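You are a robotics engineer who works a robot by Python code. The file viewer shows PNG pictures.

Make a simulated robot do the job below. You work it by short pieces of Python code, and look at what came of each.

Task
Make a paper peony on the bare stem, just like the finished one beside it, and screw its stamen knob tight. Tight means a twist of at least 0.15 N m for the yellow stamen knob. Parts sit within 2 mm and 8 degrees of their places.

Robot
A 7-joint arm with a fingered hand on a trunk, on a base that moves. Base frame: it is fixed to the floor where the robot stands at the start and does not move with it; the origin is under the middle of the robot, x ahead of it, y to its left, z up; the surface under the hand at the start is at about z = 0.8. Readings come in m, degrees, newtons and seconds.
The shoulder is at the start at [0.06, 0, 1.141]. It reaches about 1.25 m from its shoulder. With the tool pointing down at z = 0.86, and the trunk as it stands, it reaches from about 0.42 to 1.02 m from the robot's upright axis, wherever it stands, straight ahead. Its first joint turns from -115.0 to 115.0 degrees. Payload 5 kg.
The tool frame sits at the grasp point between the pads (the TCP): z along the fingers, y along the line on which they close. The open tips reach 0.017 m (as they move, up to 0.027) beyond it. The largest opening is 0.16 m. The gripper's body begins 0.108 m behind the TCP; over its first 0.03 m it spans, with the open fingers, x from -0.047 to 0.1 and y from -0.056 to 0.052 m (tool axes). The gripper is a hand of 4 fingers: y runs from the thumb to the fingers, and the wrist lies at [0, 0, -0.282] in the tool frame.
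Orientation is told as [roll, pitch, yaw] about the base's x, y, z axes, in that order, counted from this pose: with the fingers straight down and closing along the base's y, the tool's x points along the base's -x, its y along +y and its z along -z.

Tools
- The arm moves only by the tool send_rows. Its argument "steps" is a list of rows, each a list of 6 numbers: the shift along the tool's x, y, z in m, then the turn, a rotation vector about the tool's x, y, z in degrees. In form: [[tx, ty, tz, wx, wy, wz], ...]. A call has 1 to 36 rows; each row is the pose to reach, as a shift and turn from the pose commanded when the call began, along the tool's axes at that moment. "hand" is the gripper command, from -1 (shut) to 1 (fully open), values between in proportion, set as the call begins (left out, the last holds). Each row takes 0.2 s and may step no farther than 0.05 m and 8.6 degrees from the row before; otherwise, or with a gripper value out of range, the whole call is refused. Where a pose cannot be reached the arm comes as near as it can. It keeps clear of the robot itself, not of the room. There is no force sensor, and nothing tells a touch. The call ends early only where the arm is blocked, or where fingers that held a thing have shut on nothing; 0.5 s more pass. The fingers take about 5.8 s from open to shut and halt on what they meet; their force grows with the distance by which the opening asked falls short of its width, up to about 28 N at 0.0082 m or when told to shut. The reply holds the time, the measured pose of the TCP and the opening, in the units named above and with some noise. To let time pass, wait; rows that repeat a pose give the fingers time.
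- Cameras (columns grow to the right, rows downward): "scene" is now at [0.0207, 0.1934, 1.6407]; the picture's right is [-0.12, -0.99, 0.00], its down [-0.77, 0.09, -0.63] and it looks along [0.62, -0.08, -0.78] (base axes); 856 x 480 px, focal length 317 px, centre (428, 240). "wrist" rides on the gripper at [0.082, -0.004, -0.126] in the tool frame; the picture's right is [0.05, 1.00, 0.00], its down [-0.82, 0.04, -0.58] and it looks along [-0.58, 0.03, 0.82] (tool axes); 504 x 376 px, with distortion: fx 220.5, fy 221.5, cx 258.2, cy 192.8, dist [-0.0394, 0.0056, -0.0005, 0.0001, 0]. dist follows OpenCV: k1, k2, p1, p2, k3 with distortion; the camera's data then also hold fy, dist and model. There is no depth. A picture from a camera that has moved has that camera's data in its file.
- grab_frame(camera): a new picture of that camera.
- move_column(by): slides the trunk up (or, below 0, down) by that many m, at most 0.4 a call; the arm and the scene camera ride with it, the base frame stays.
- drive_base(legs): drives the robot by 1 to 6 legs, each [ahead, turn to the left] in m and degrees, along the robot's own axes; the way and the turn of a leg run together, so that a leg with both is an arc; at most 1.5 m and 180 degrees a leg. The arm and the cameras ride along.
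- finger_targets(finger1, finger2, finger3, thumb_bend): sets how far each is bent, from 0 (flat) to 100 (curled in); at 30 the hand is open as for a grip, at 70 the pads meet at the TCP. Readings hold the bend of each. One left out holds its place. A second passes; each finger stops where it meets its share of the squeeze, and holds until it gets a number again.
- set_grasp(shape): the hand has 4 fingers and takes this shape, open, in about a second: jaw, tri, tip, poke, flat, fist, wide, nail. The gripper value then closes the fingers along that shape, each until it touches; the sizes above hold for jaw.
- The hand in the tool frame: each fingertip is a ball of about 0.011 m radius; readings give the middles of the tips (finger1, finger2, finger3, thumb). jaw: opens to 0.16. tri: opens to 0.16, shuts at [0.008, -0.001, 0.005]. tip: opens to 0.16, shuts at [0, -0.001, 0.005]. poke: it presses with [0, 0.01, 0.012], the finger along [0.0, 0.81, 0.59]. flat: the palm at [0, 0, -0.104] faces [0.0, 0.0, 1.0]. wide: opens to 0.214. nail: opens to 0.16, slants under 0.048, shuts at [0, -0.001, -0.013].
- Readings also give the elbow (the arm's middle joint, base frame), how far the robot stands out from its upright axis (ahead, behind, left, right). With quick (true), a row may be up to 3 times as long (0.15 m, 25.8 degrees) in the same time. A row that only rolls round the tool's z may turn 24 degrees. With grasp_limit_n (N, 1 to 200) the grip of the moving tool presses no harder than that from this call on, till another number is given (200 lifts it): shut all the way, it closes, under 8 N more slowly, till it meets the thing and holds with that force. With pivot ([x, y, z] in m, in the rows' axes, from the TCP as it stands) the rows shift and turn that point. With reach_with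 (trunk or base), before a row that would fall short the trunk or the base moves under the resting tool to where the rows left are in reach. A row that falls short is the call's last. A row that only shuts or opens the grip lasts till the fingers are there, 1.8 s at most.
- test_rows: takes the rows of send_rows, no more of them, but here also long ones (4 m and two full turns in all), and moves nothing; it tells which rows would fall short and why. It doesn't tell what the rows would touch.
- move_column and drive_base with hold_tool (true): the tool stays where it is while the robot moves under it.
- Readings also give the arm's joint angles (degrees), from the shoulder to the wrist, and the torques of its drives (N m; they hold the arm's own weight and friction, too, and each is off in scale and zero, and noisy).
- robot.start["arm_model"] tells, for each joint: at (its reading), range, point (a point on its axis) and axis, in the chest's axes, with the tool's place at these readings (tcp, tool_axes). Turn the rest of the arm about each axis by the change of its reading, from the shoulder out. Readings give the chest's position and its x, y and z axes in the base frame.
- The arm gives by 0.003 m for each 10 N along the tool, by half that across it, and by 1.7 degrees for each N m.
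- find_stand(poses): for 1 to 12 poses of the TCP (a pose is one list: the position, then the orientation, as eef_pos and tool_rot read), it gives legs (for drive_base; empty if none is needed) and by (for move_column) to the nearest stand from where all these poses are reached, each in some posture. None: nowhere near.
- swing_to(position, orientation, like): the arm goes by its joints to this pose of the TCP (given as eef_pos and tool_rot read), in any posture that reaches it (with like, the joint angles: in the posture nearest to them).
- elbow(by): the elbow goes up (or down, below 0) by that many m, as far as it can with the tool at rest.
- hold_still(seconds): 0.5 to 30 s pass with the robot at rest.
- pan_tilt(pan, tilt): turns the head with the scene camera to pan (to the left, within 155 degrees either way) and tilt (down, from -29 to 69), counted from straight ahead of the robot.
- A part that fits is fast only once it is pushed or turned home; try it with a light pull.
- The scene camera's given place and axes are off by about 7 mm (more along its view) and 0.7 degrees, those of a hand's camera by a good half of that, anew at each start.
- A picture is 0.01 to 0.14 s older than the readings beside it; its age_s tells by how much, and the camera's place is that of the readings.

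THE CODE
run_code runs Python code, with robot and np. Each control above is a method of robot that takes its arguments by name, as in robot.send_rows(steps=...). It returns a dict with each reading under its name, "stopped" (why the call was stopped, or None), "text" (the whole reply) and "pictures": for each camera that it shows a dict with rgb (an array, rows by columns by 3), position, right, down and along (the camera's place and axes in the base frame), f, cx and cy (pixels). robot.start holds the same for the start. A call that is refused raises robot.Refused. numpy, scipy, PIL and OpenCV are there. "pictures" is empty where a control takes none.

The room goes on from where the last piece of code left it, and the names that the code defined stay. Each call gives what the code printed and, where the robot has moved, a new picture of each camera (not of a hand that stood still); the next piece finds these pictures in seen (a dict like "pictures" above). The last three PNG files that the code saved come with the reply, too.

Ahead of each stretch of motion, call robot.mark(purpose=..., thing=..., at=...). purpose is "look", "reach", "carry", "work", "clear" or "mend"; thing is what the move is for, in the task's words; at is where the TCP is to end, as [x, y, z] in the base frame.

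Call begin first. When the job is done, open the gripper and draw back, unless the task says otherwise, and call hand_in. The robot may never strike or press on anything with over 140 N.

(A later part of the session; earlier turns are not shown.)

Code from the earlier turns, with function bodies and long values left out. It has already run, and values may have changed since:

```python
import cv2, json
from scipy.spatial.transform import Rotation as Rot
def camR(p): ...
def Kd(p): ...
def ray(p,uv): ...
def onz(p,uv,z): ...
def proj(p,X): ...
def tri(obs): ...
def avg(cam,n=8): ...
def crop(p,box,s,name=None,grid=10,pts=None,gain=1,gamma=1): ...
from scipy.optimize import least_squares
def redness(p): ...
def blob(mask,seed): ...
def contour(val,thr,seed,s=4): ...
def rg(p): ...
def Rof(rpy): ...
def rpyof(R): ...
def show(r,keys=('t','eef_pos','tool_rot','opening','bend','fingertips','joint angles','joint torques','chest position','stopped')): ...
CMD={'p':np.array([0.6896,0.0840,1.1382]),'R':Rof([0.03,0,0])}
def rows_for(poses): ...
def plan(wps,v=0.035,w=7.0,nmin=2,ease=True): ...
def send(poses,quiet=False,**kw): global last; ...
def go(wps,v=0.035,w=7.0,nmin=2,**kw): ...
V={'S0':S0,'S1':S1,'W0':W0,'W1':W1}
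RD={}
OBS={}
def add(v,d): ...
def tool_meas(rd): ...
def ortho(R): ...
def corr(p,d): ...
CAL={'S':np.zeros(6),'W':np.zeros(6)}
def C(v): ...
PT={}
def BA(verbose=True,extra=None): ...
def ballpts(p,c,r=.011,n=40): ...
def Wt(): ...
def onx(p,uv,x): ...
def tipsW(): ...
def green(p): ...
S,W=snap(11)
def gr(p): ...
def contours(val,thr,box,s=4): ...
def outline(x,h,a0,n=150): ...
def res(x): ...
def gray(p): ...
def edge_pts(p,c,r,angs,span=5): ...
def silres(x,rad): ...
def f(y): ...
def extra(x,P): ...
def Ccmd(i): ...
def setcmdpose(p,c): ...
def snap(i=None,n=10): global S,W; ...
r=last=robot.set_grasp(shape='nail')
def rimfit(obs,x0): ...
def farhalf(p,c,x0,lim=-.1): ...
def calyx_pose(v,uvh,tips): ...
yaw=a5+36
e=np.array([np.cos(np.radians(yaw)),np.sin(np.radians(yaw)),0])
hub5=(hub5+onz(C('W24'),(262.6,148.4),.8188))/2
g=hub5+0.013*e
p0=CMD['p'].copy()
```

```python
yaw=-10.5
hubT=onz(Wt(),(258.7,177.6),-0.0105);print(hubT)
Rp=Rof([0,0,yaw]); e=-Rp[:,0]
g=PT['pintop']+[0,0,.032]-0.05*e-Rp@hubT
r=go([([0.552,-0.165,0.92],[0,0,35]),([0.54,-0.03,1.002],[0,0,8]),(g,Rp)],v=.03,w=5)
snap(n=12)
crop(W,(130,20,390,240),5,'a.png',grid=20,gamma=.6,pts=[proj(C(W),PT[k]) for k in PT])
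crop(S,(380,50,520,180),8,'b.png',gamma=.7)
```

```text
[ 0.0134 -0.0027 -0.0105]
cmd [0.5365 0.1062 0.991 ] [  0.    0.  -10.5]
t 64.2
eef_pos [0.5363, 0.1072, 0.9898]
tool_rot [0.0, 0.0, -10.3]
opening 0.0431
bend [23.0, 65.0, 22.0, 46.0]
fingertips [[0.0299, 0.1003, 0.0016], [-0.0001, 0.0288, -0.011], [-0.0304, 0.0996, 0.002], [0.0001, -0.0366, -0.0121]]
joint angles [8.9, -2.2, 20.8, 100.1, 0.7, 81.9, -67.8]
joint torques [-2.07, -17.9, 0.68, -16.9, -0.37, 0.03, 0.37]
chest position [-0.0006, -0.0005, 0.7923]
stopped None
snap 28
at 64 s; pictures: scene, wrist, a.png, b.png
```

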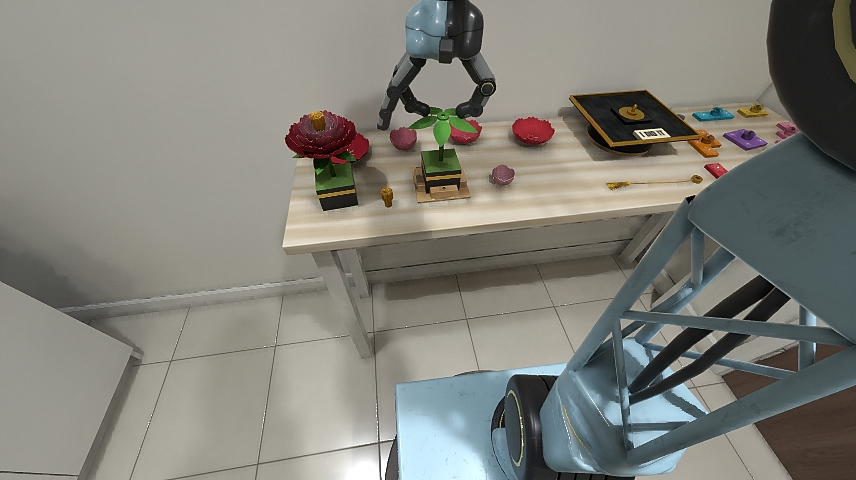

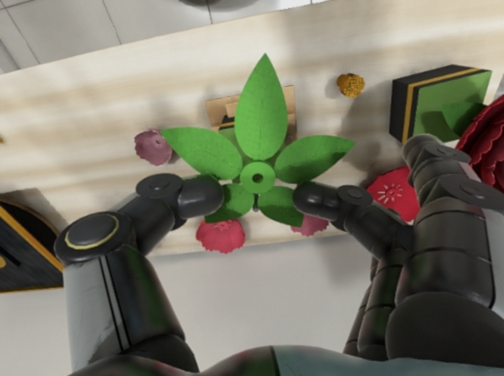

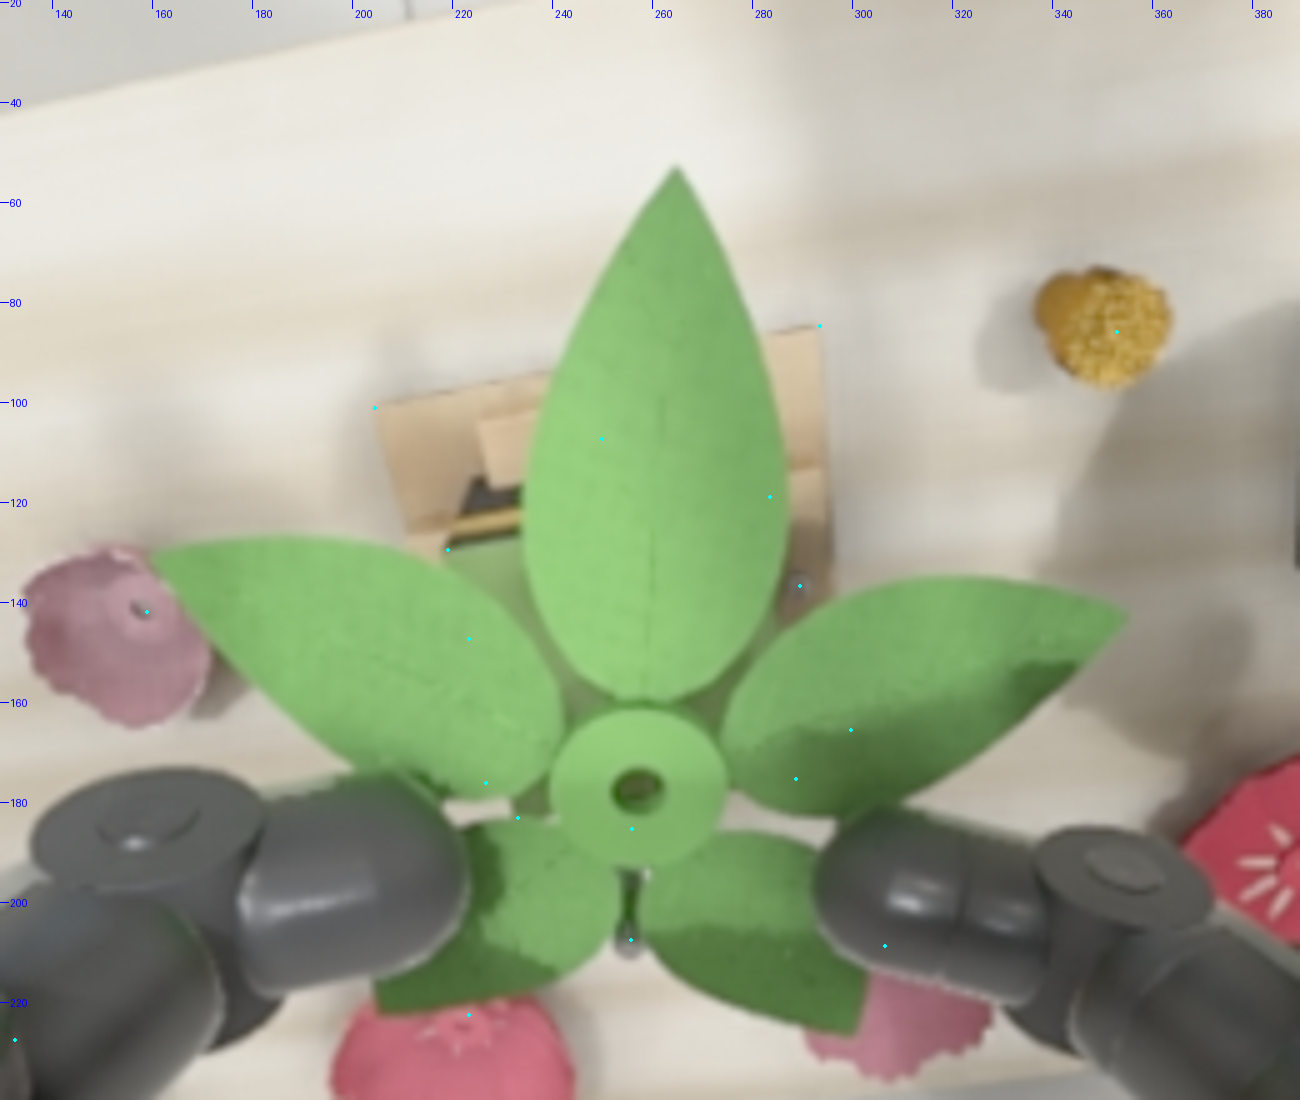

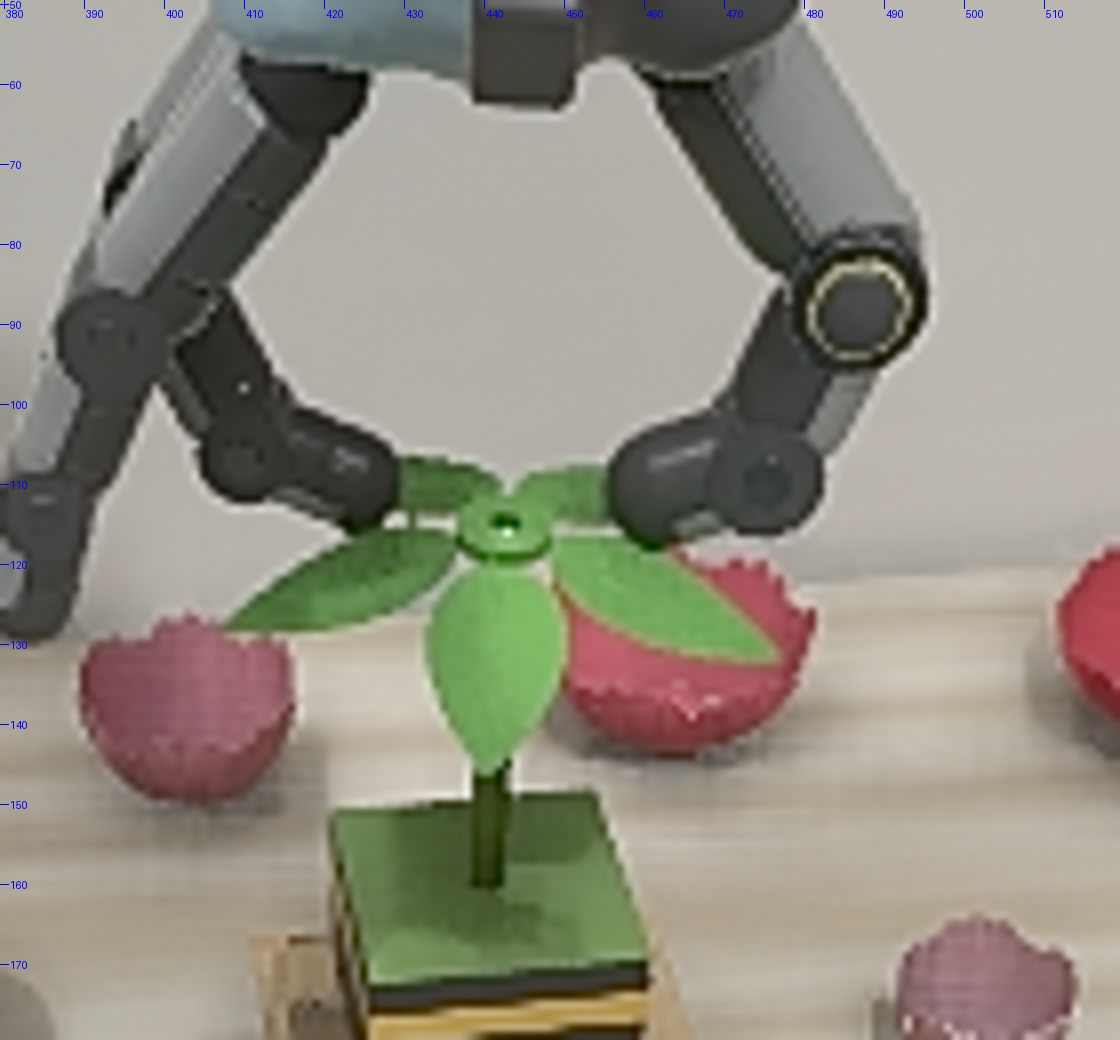

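```python
crop(W,(235,160,280,220),20,'a.png',grid=5,gamma=.7)
crop(W,(370,50,504,230),7,'b.png',grid=10,gamma=.6)
crop(V['W2'],(325,135,365,175),24,'c.png',grid=5,gamma=.7)
def pnp(p,X,uv,R0_,t0):
    def res(x): return (proj(p,(Rot.from_rotvec(x[3:]).as_matrix()@R0_@np.array(X).T).T+x[:3])-np.array(uv)).ravel()
    s=least_squares(res,np.r_[t0,0,0,0],x_scale=[.001]*3+[.01]*3)
    return s.x[:3],Rot.from_rotvec(s.x[3:]).as_matrix()@R0_,np.round(s.fun,1)
XC=[[0,0,0]]+[[.0649*np.cos(np.radians(72*k)),.0649*np.sin(np.radians(72*k)),.0174] for k in range(5)]
for nm,uv in {'25':[(262.3,174),(265.8,48),(359.4,135),(306.3,219.3),(212,218.6),(164,131)],'24':[(262.6,148.4),(264.9,45.8),(342.4,116.6),(300.8,192.4),(220.7,192.4),(182.2,114.2)],
  '28':[(257.2,177.6),(264.7,52),(355.6,142.5),(300.6,226.5),(205,222.6),(159.3,130.3)]}.items():
    t,R,er=pnp(Wt(),XC,uv,np.eye(3),hubT);c=RD[int(nm)][1];print(nm,t,Rot.from_matrix(R).as_rotvec(degrees=True),er,c['p']+c['R']@t)
print(tri([(C('W28'),(257.2,177.6)),(C('S28'),(442.7,114.8))]))
```

```text
25 [ 0.0141 -0.0005 -0.0078] [ 0.2327 -0.4657 -1.1319] [ 0.   0.3  0.  -0.  -0.1 -0.3 -0.4  0.3  0.6  0.  -0.1 -0.2] [ 0.5512 -0.2138  0.8183]
24 [0.0139 0.0008 0.0298] [ 0.2043 -0.5344 -1.6383] [ 0.2  0.3 -0.1 -0.  -0.  -0.3 -0.2  0.3  0.  -0.2  0.1 -0. ] [ 0.551  -0.2127  0.8202]
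28 [ 0.0132 -0.0036 -0.0105] [-0.2546 -2.8904  1.1157] [-0.   0.3  0.1 -0.1 -0.1 -0.3 -0.4  0.3  0.3 -0.1  0.1  0. ] [0.5229 0.1051 1.0015]
(array([0.525 , 0.1047, 0.9978]), [array([-0.1, -0. ]), array([-0., -0.])])
at 64 s; pictures: a.png, b.png, c.png
```

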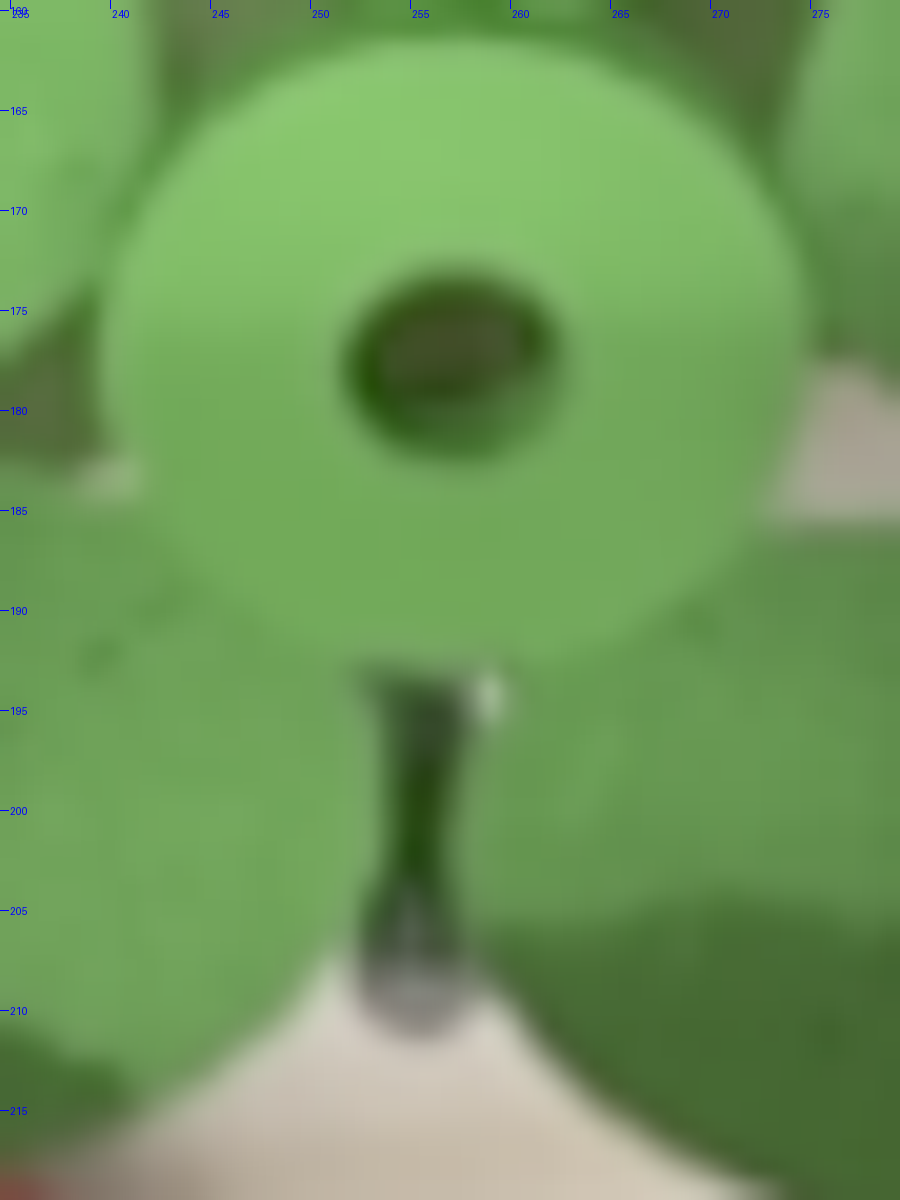

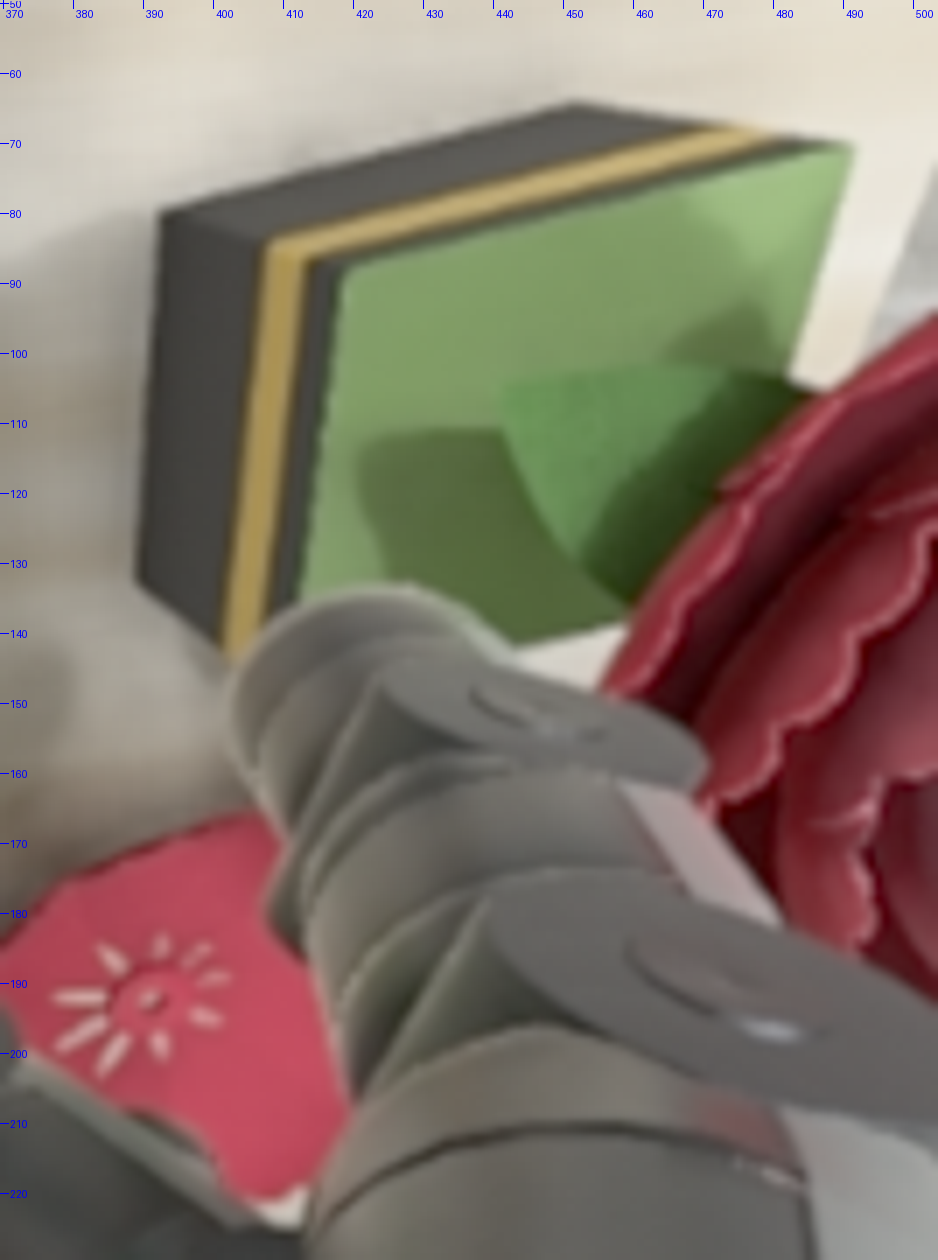

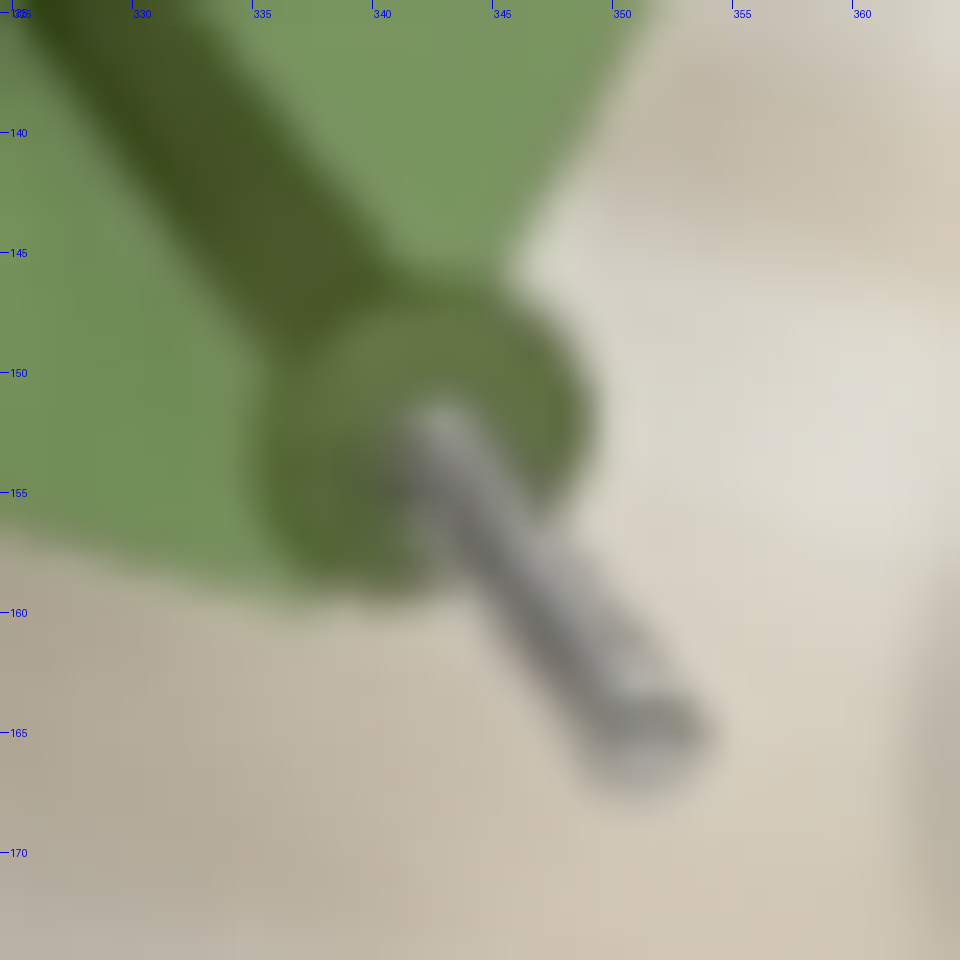

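```python
sv=[v for v in V if v[0]=='S' and v!='S0']
SF={k:np.mean([V[v][k] for v in sv],0) for k in ['position','right','down','along']}
print({k:np.std([V[v][k] for v in sv],0) for k in SF})
def shift(a,b,box):
    x0,y0,x1,y1=box;A=gray(a)[y0:y1,x0:x1].astype(np.float32);B=gray(b)[y0:y1,x0:x1].astype(np.float32)
    return cv2.findTransformECC(A,B,np.eye(2,3,dtype=np.float32),cv2.MOTION_TRANSLATION,(3,100,1e-6),None,3)[1][:,2]
for v in ['S2','S3','S12','S19','S28']: print(v,shift(V['S1'],V[v],(280,160,365,255)))
for v in sv: V[v].update(SF)
def snap(i=None,n=10):
    global S,W
    if i is None: i=max(RD)+1
    S=V['S%d'%i]=avg('scene',n);S.update(SF);W=V['W%d'%i]=setcmdpose(avg('wrist',n),CMD);RD[i]=({k:v for k,v in last.items() if k!='pictures'},dict(CMD))
    print('snap',i);return S,W
add('W28',{'pintop':(255.3,208.7),'brdNR':(204.3,100.4),'brdNL':(293.6,84.2),'potNR':(218.7,129.3),'knobtop':(352.3,85.8),'c5':(158,141.4),'mbNR':(392.2,79.8),'mbNL':(451.8,63.8),'mleaf':(440,104.3),'c1':(391.2,192.3),'h28':(257.2,177.6)})
add('W0',{'c1':(373.8,104.6)});add('S28',{'h28':(442.6,114.5)})
INHAND={'h28':(28,np.array([0.0132,-0.0036,-0.0105]))}
DP={}
def move(p,d):
    q=dict(p);q['position']=p['position']+d[:3];R=Rot.from_rotvec(d[3:]).as_matrix()@camR(p);q['right'],q['down'],q['along']=R.T;return q
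def BA2(show_=()):
    names=sorted({k for v,k in OBS if sum(1 for a,b in OBS if b==k)>1})
    byv={}
    for (v,k),uv in OBS.items():
        if k in names: byv.setdefault(v,[]).append((names.index(k),uv))
    wv=[v for v in byv if v[0]=='W'];n0=12+6*len(wv)
    x0=np.r_[CAL['S'],CAL['W'],np.zeros(6*len(wv)),np.concatenate([tri([(C(v),uv) for (v,kk),uv in OBS.items() if kk==k])[0] for k in names])]
    def cam(v,x): return corr(V[v],x[:6]) if v[0]=='S' else move(corr(V[v],x[6:12]),x[12+6*wv.index(v):18+6*wv.index(v)])
    dist={k:np.linalg.norm(t-Wt()['position']) for k,(i,t) in INHAND.items()}
    def res(x):
        X=x[n0:].reshape(-1,3); o=[]
        for v,l in byv.items(): o.append(((proj(cam(v,x),X[[i for i,_ in l]])-np.array([u for _,u in l]))/0.25).ravel())
        o.append(x[:6]/np.r_[.005,.005,.008,[np.radians(.6)]*3]); o.append(x[6:12]/np.r_[.003,.003,.004,[np.radians(.35)]*3])
        o.append(((x[12:n0].reshape(-1,6)-[0,0,-.0008,0,0,0])/np.r_[.0006,.0006,.0007,[np.radians(.08)]*3]).ravel())
        o.append(extra(x,None))
        o.append([(np.linalg.norm(X[names.index(k)]-cam('W%d'%i,x)['position'])-dist[k])/.0005 for k,(i,t) in INHAND.items()])
        return np.concatenate(o)
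    s=least_squares(res,x0,loss='soft_l1',x_scale=.001);x=s.x
    CAL['S'],CAL['W']=x[:6],x[6:12]
    print('S',x[:3]*1e3,np.degrees(x[3:6]),'W',x[6:9]*1e3,np.degrees(x[9:12]),'rms',np.std(s.fun)*.25)
    for j,v in enumerate(wv): DP[v]=x[12+6*j:18+6*j];print(v,np.round(DP[v][:3]*1e3,2),np.round(np.degrees(DP[v][3:]),2))
    for i,k in enumerate(names):
        PT[k]=x[n0+3*i:n0+3+3*i]
        if k in show_: print(k,PT[k],{v:tuple(np.round(proj(cam(v,x),PT[k])-uv,1).tolist()) for (v,kk),uv in OBS.items() if kk==k})
BA2(['pintop','collar','h28','hub','knobtop','c1','c2','c3','c4','c5','mbNR','mbNL','mleaf','mknobtop','potNR','potNL','potFR','potFL'])
print(PT['pintop']-PT['h28'])
```

```text
{'position': array([0.0002, 0.0001, 0.    ]), 'right': array([0.    , 0.    , 0.0001]), 'down': array([0.0001, 0.0001, 0.0001]), 'along': array([0.0001, 0.0001, 0.0001])}
S2 [-0.0012  0.0267]
S3 [0.0382 0.0136]
S12 [0.02   0.0157]
S19 [-0.0313  0.0223]
S28 [0.1663 0.0196]
S [ 1.0263  3.8899 -8.1532] [-0.4015  0.1534 -0.4294] W [-1.6321 -2.5203  0.7308] [-0.5054  0.2486  0.4717] rms 0.15130086513961966
W0 [-0.09  0.21 -0.7 ] [ 0.01  0.01 -0.01]
W2 [ 0.25 -0.13 -0.41] [ 0.    0.02 -0.03]
W3 [-0.18 -0.15 -0.63] [-0.    0.01 -0.02]
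W28 [ 0.1   0.09 -1.93] [ 0.   -0.07  0.08]
c1 [0.7075 0.3197 0.8031] {'W28': (0.0, -0.0), 'W0': (-0.1, -0.0)}
c2 [ 0.7232 -0.1719  0.8039] {'W3': (-0.0, -0.0), 'S2': (-0.2, -0.1), 'W2': (-0.0, -0.1)}
c3 [0.7426 0.007  0.7953] {'S0': (-0.0, 0.0), 'W0': (-0.0, -0.0)}
c4 [0.7238 0.1695 0.8028] {'S0': (0.0, 0.4), 'W0': (-0.1, 0.0), 'W2': (0.1, 0.1)}
c5 [ 0.5607 -0.048   0.8044] {'S0': (-0.9, 0.1), 'W2': (-0.1, -0.2), 'W3': (0.0, 0.0), 'W28': (0.0, 0.1)}
collar [0.5722 0.0971 0.9346] {'S0': (-0.0, 0.4), 'S1': (-0.0, -0.2), 'W2': (-0.1, -0.0)}
h28 [0.5231 0.1051 0.9994] {'W28': (-0.0, -0.1), 'S28': (-0.1, -0.3)}
hub [ 0.5447 -0.1845  0.8181] {'S0': (0.0, -0.1), 'S2': (-0.1, 0.1), 'W2': (-0.1, -0.0), 'W3': (0.0, 0.0)}
knobtop [0.5148 0.2185 0.8389] {'S0': (0.1, -0.0), 'S1': (0.2, 0.0), 'W2': (-0.2, -0.1), 'W28': (0.6, 0.0)}
mbNL [0.5127 0.3602 0.7975] {'S0': (-0.0, -0.1), 'S1': (-0.0, 0.0), 'W28': (-0.0, -0.0)}
mbNR [0.5229 0.2856 0.7979] {'S0': (0.1, -0.3), 'S1': (-0.1, 0.1), 'W28': (-0.0, -0.0)}
mknobtop [0.5529 0.3261 0.9949] {'S0': (0.1, -0.0), 'S1': (-0.1, 0.0)}
mleaf [0.5223 0.2692 0.9151] {'S0': (0.1, 0.2), 'S1': (-0.1, -0.1), 'W28': (-0.0, 0.0)}
pintop [0.5722 0.0969 0.969 ] {'S0': (0.1, -0.1), 'S1': (0.1, -0.0), 'W2': (0.0, 0.3), 'W28': (0.0, -0.2)}
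potFL [0.6096 0.1358 0.8636] {'S0': (0.1, 0.1), 'W0': (0.0, 0.0), 'S1': (0.0, -0.0)}
potFR [0.6115 0.0601 0.8634] {'S0': (-0.0, 0.1), 'W0': (0.2, -0.2), 'S1': (0.1, 0.0), 'W2': (-0.3, 0.3)}
potNL [0.5346 0.1342 0.862 ] {'S0': (0.7, -0.1), 'S1': (-0.1, 0.1), 'W2': (0.0, 0.0)}
potNR [0.5363 0.0587 0.8626] {'S0': (0.2, 0.0), 'S1': (0.1, 0.2), 'W2': (0.2, 0.2), 'W28': (-0.0, 0.0)}
[ 0.0491 -0.0083 -0.0304]
at 64 s; pictures: none, as the robot has not moved
```

```python
hubT,_,_=pnp(Wt(),XC,[(257.2,177.6),(264.7,52),(355.6,142.5),(300.6,226.5),(205,222.6),(159.3,130.3)],np.eye(3),hubT)
hubT=onz(Wt(),(257.2,177.6),hubT[2]);print(hubT)
PIN=CMD['p']+CMD['R']@hubT+(PT['pintop']-PT['h28']);print('pin in commanded frame',PIN)
Rp=CMD['R']@Rot.from_rotvec([.4,2.4,0],degrees=True).as_matrix()
def at(pt,R,off): return (np.array(pt)-R@off,R)
robot.mark(purpose='carry',thing='green calyx',at=at(PIN+[0,0,-.028],Rp,hubT)[0].tolist())
r=go([at(PIN+[-.012,.002,.026],Rp,hubT),at(PIN+[0,0,.014],Rp,hubT),at(PIN+[0,0,.0065],Rp,hubT)],v=.015)
snap(n=12)
def circ(c,r,n=24,R=np.eye(3)): return np.array([c+R@[r*np.cos(a),r*np.sin(a),0] for a in np.linspace(0,2*np.pi,n,endpoint=False)])
crop(W,(235,155,280,200),24,'a.png',grid=5,gamma=.6,pts=np.vstack([proj(C(W),circ(PIN,.003)),proj(C(W),circ(PIN+[0,0,.0065],.0035))]))
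crop(W,(130,20,390,240),5,'b.png',grid=20,gamma=.6,pts=[proj(C(W),PT[k]+PIN-PT['pintop']) for k in PT])
crop(S,(400,85,490,145),14,'c.png',gamma=.7,pts=[proj(C(S),PT['pintop']+[0,0,d]) for d in (0,.0065)])
```

```text
[ 0.0133 -0.0037 -0.0106]
pin in commanded frame [0.5718 0.0967 0.9711]
cmd [0.5851 0.0979 0.9665] [ -0.4002   2.4    -10.5084]
t 65.6
eef_pos [0.5856, 0.0977, 0.9659]
tool_rot [-0.6, 2.2, -10.5]
opening 0.0431
bend [23.0, 65.0, 22.0, 46.0]
fingertips [[0.0299, 0.1003, 0.0016], [-0.0001, 0.0288, -0.011], [-0.0304, 0.0996, 0.002], [0.0001, -0.0366, -0.0121]]
joint angles [8.5, 5.1, 20.5, 95.4, -1.5, 82.1, -67.4]
joint torques [-1.81, -23.0, 0.91, -16.72, -0.22, 0.14, 0.44]
chest position [-0.0007, -0.0005, 0.7923]
stopped None
snap 29
at 66 s; pictures: scene, wrist, a.png, b.png, c.png
```

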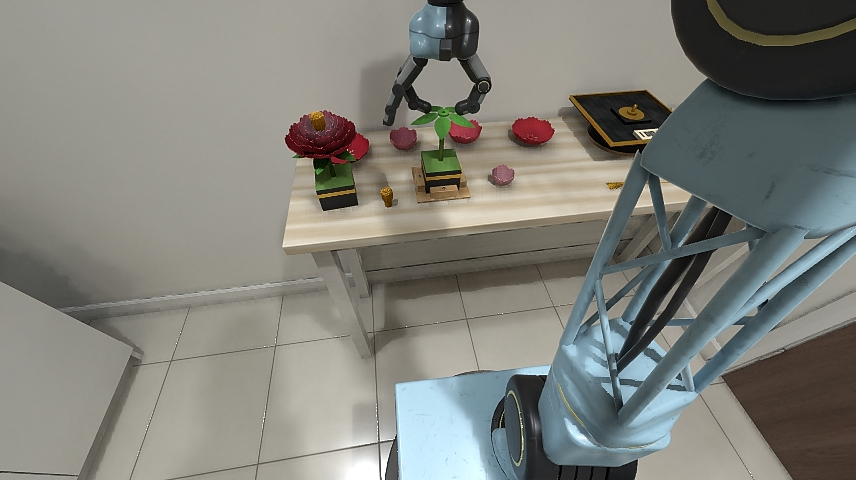

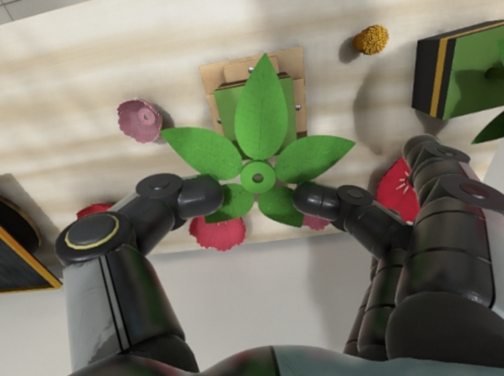

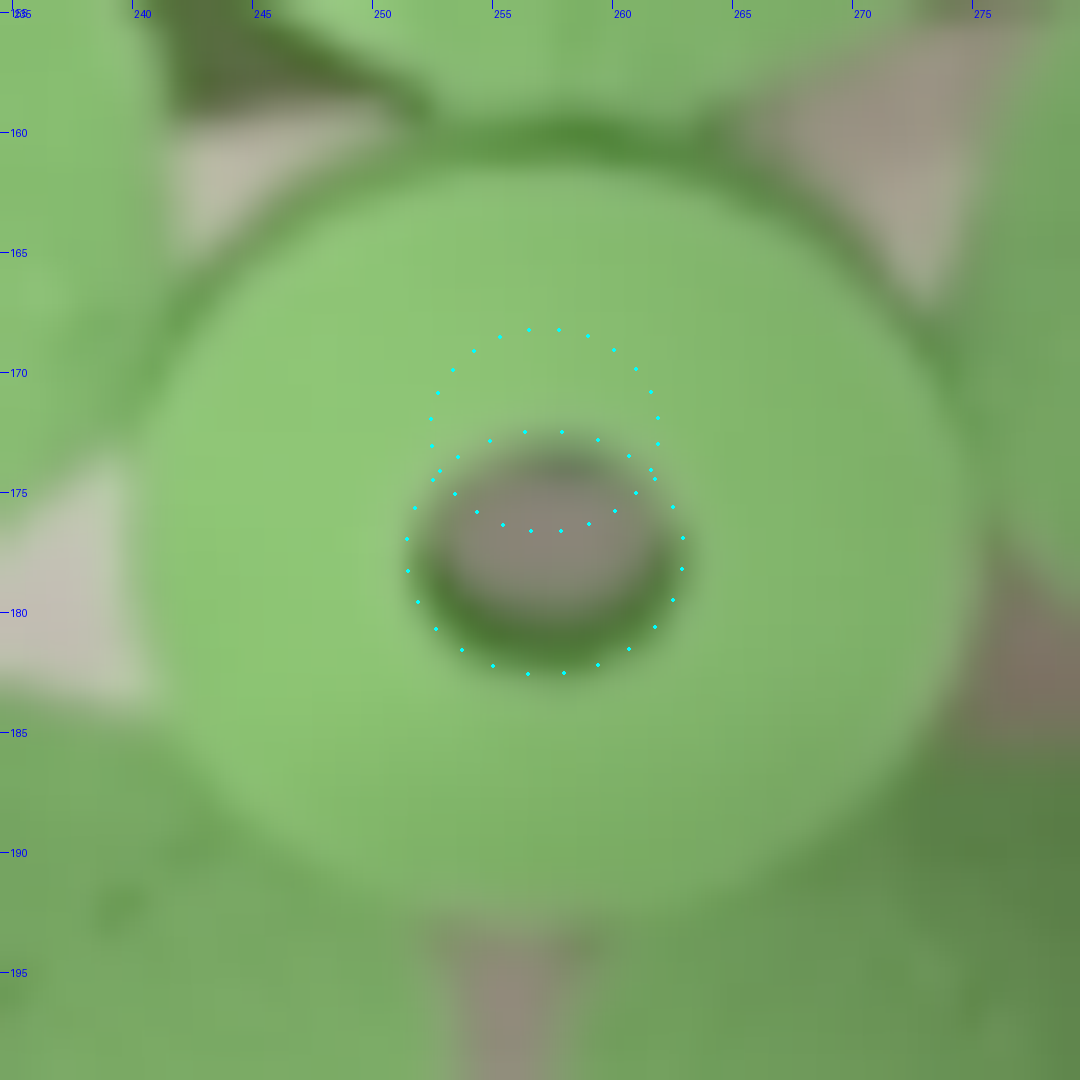

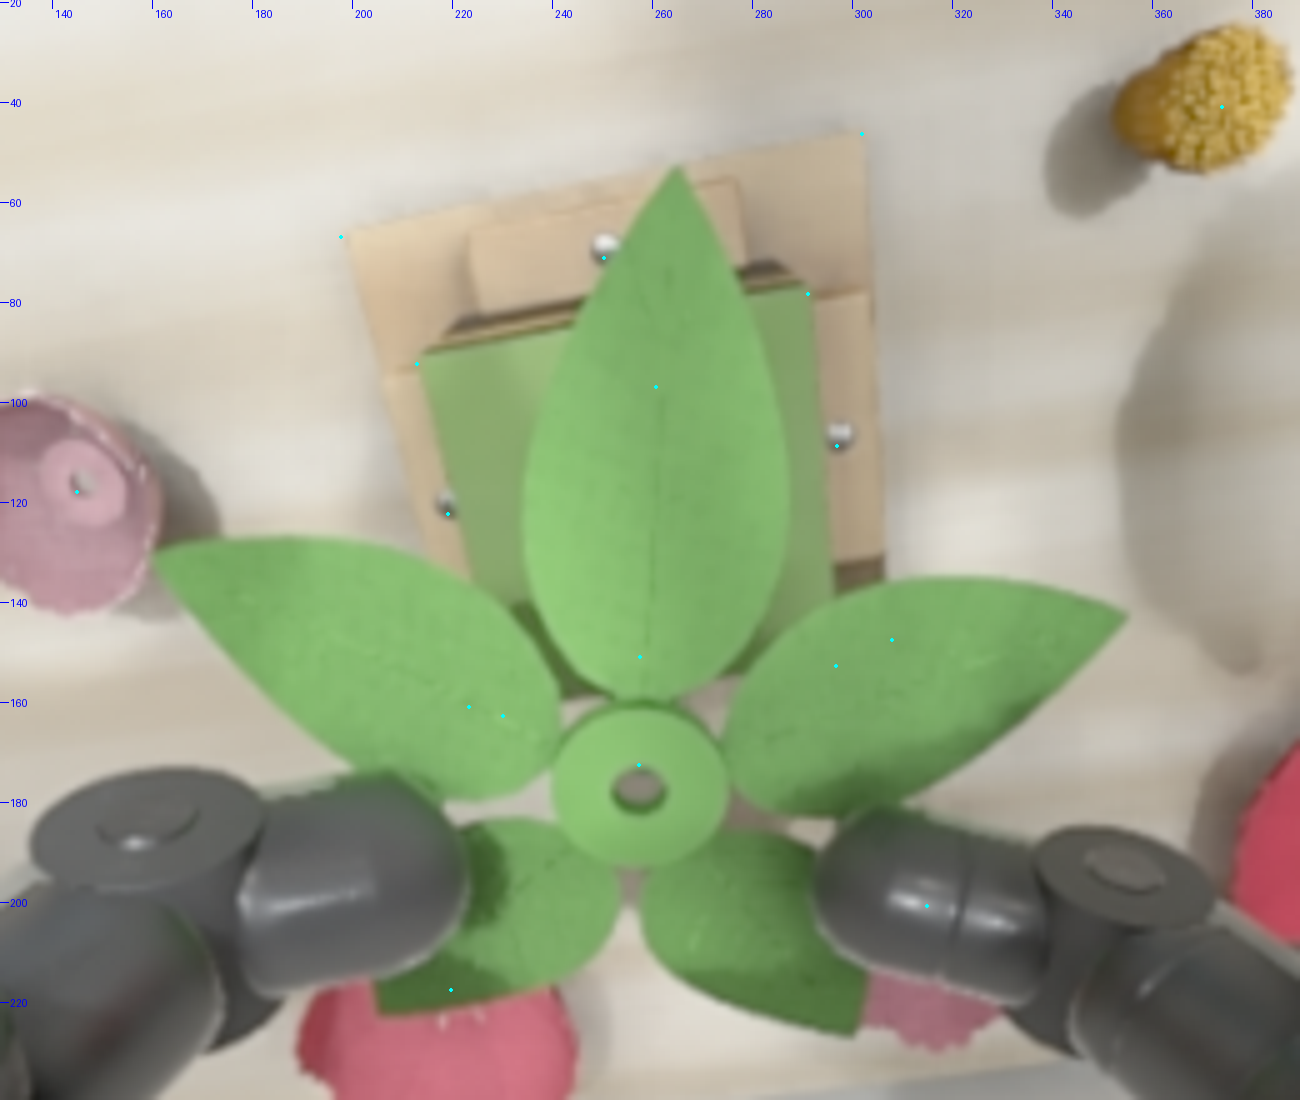

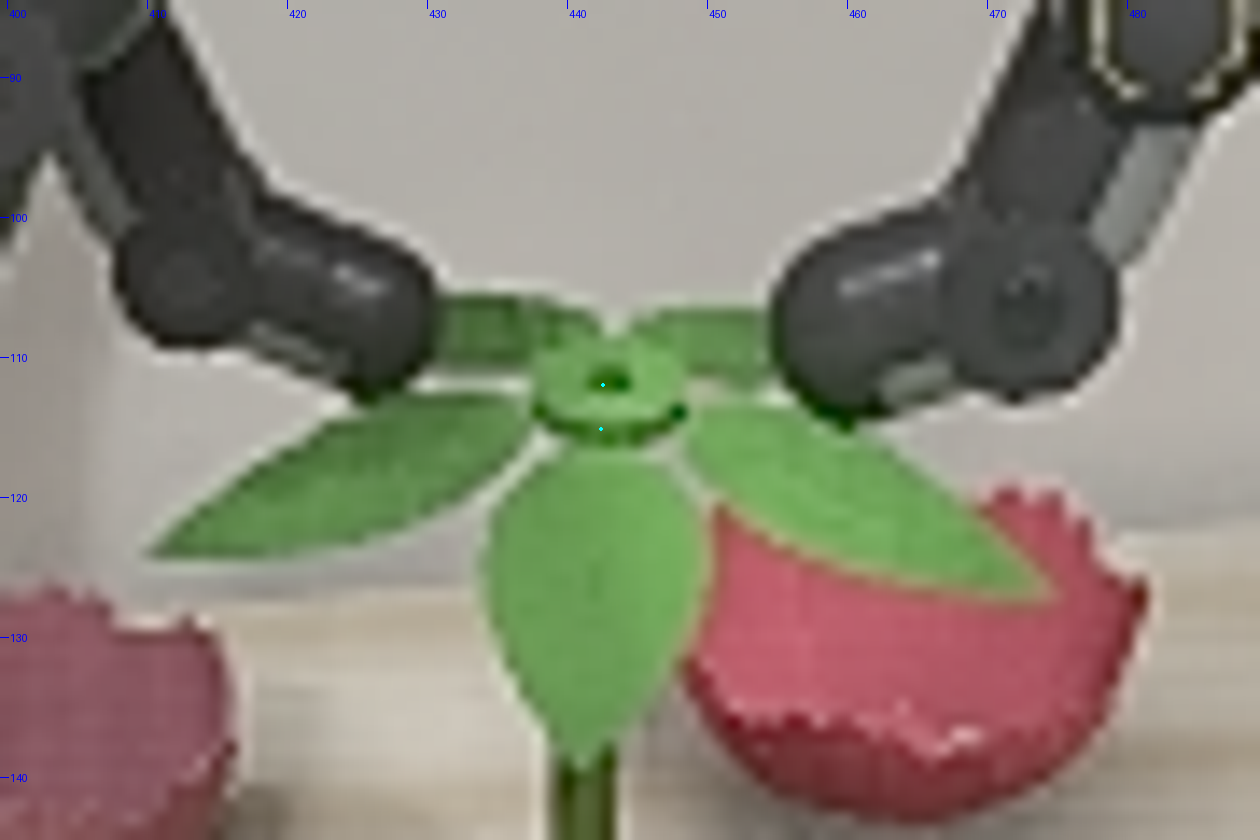

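```python
crop(W,(190,35,315,135),11,'a.png',grid=5,gamma=.8)
crop(W,(345,10,504,150),8,'b.png',grid=10,gamma=.7)
print(np.round(W['rgb'][170:183,251:264,0]).astype(int));print(np.round(W['rgb'][170:183,251:264,2]).astype(int))
```

```text
[[ 96  96  96  95  95  94  93  91  90  89  88  87  86]
 [ 96  96  96  97  97  96  95  93  92  90  89  87  87]
 [ 97  98  99 100  99  98  94  92  92  92  91  89  87]
 [ 98 100 102 101  96  87  79  75  77  86  92  92  89]
 [101 103 100  92  85  77  69  63  64  74  85  92  91]
 [103 101  88  82  84  84  83  80  80  78  80  87  92]
 [103  90  78  82  88  90  91  91  90  86  81  80  86]
 [101  76  71  83  89  91  92  92  91  86  78  65  72]
 [ 96  60  54  75  84  88  88  88  87  81  67  51  65]
 [ 97  62  39  55  69  76  77  78  74  65  50  44  68]
 [ 99  78  44  36  44  51  56  56  52  44  39  52  80]
 [ 99  92  67  42  34  36  38  38  36  40  48  67  86]
 [ 97  97  89  70  55  47  43  42  46  62  73  82  86]]
[[70 70 70 70 69 69 68 67 66 65 65 64 63]
 [71 71 71 71 71 72 71 70 69 67 66 64 63]
 [71 72 74 74 75 75 73 72 72 71 69 66 64]
 [73 75 77 77 73 67 61 59 61 67 72 70 66]
 [75 79 76 70 64 58 53 49 50 58 66 70 68]
 [77 77 65 60 63 65 66 65 64 62 61 66 70]
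 [78 66 57 62 68 71 73 74 73 68 62 60 65]
 [77 54 51 64 70 71 73 74 72 68 60 47 52]
 [73 40 36 57 66 69 70 70 69 63 50 34 47]
 [73 42 22 39 52 58 60 61 58 49 34 28 50]
 [74 56 26 20 29 36 40 41 37 29 23 35 60]
 [73 69 47 25 19 21 23 23 22 25 31 48 65]
 [71 72 66 50 37 31 27 25 29 44 53 61 64]]
at 66 s; pictures: a.png, b.png
```

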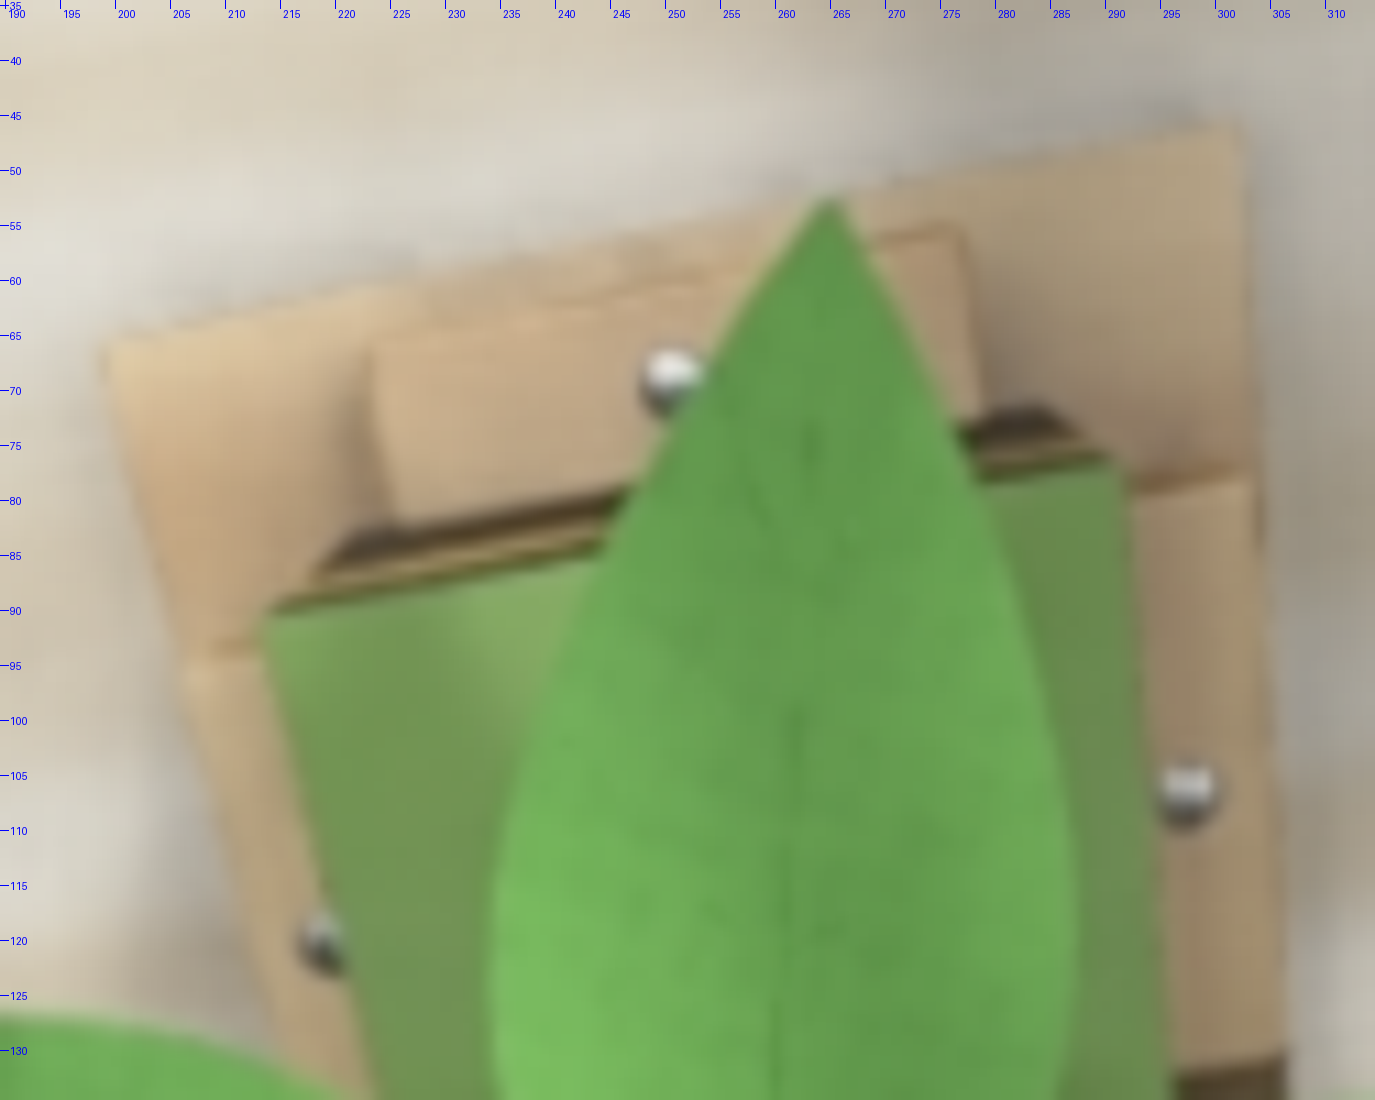

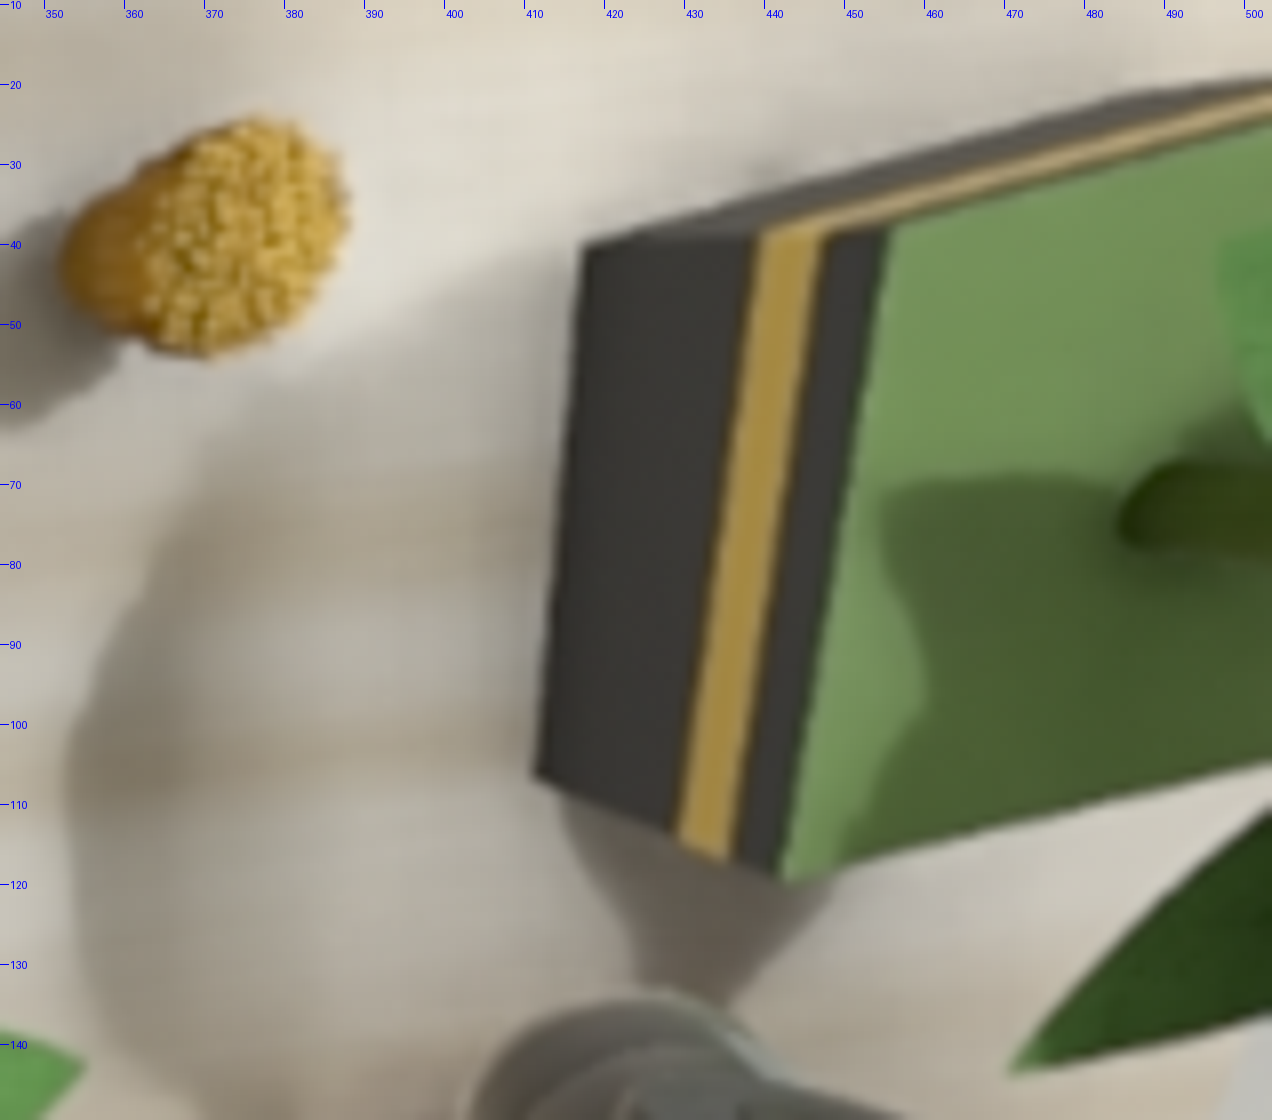

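```python
add('W29',{'brdNR':(198.2,65.8),'brdNL':(302.4,45.3),'potNR':(213.2,90.3),'potNL':(291.6,76.2),'scrN':(250.6,69.3),'scrL':(297.3,107),'scrR':(219.3,120.3),'c5':(146,116),
 'mbNR':(417.2,40),'mbFR':(411,106.7),'mtNR':(455.8,37.9),'mtFR':(441.8,120),'mleafF':(469.8,144.2),'knobtop':(375,39),'h29':(257.2,177.6),'pintop':(258,170.6)})
add('W28',{'mbFR':(388.7,132.8),'mtNR':(418.6,88)});add('W0',{'mbFR':(379.8,37.7),'mtFR':(397,38.3),'mleafF':(408.8,40.4)})
add('S29',{'h29':(442.9,111.7)});INHAND['h29']=(29,hubT)
BA2(['pintop','collar','h28','h29','knobtop','mbNR','mbFR','mtNR','mtFR','mleaf','mleafF','potNR','potNL','potFR','potFL'])
print(PT['pintop']-PT['h29'])
```

```text
S [ 0.925   3.3024 -8.1377] [-0.4339  0.1512 -0.4308] W [-1.7094 -2.6102  0.8161] [-0.5496  0.2872  0.442 ] rms 0.16469688230804366
W0 [-0.24  0.22 -0.77] [ 0.02  0.04 -0.03]
W2 [ 0.06 -0.15 -0.13] [ 0.01  0.04 -0.03]
W3 [-0.17 -0.08 -0.62] [-0.    0.01 -0.02]
W28 [ 0.04  0.19 -1.67] [ 0.02 -0.02  0.08]
W29 [ 0.39 -0.15 -0.95] [-0.05 -0.25  0.02]
collar [0.572  0.0973 0.9349] {'S0': (-0.0, 0.4), 'S1': (-0.0, -0.2), 'W2': (-0.0, -0.0)}
h28 [0.523  0.1053 0.9996] {'W28': (-0.0, -0.1), 'S28': (-0.1, -0.2)}
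h29 [0.5729 0.0964 0.9767] {'W29': (-0.0, -0.1), 'S29': (-0.1, -0.4)}
knobtop [0.5145 0.2189 0.8396] {'S0': (0.0, -0.0), 'S1': (0.1, -0.0), 'W2': (0.0, -0.0), 'W28': (0.8, -0.0), 'W29': (-0.2, 0.1)}
mbFR [0.5959 0.2943 0.7999] {'W29': (0.1, 0.0), 'W28': (-0.2, -0.0), 'W0': (0.1, 0.0)}
mbNR [0.5222 0.2854 0.799 ] {'S0': (0.2, -0.3), 'S1': (-0.0, 0.1), 'W28': (0.1, -0.3), 'W29': (-0.0, 0.1)}
mleaf [0.522  0.2692 0.9155] {'S0': (0.1, 0.2), 'S1': (-0.1, -0.1), 'W28': (-0.0, 0.0)}
mleafF [0.5987 0.2785 0.9171] {'W29': (0.1, -0.0), 'W0': (-0.3, 0.0)}
mtFR [0.5961 0.2931 0.8593] {'W29': (0.0, -0.0), 'W0': (-0.0, 0.0)}
mtNR [0.5213 0.2844 0.858 ] {'W29': (-0.0, -0.0), 'W28': (0.0, 0.0)}
pintop [0.5721 0.0971 0.9692] {'S0': (0.1, -0.1), 'S1': (0.1, -0.0), 'W2': (-0.0, 0.4), 'W28': (0.0, -0.1), 'W29': (-0.0, -0.1)}
potFL [0.6095 0.1359 0.8638] {'S0': (0.1, 0.1), 'W0': (0.1, 0.0), 'S1': (0.1, -0.0)}
potFR [0.6114 0.0602 0.8637] {'S0': (-0.0, 0.1), 'W0': (0.2, -0.2), 'S1': (0.1, 0.0), 'W2': (-0.4, 0.3)}
potNL [0.5342 0.1343 0.8626] {'S0': (0.7, -0.1), 'S1': (-0.1, 0.1), 'W2': (0.1, -0.1), 'W29': (0.0, 0.1)}
potNR [0.536  0.0588 0.8632] {'S0': (0.2, 0.0), 'S1': (0.2, 0.2), 'W2': (0.2, 0.1), 'W28': (-0.2, -0.0), 'W29': (0.1, 0.0)}
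[-0.0007  0.0006 -0.0074]
at 66 s; pictures: none, as the robot has not moved
```

```python
p0=CMD['p'].copy()
r=send([(p0+[-.0008,.0006,-.001],Rp),(p0+[-.0008,.0006,-.003],Rp),(p0+[-.0008,.0006,-.0045],Rp)])
snap(n=12)
crop(W,(235,155,280,200),24,'a.png',grid=5,gamma=.6)
print(shift(V['W29'],W,(400,20,500,125)),shift(V['W29'],W,(215,55,245,100)))
crop(W,(130,20,390,240),5,'b.png',grid=20,gamma=.6)
```

```text
cmd [0.5843 0.0985 0.962 ] [ -0.4002   2.4    -10.5084]
t 66.7
eef_pos [0.5839, 0.099, 0.9616]
tool_rot [-0.6, 2.2, -10.4]
opening 0.0431
bend [23.0, 65.0, 22.0, 46.0]
fingertips [[0.0299, 0.1003, 0.0016], [-0.0001, 0.0288, -0.011], [-0.0304, 0.0996, 0.002], [0.0001, -0.0366, -0.0121]]
joint angles [8.5, 4.9, 20.5, 96.2, -1.5, 81.4, -67.4]
joint torques [-1.08, -22.7, 0.94, -16.65, -0.17, 0.01, 0.38]
chest position [-0.0007, -0.0005, 0.7923]
stopped None
snap 30
[2.2927 2.2325] [-0.6608  2.2773]
at 67 s; pictures: scene, wrist, a.png, b.png
```

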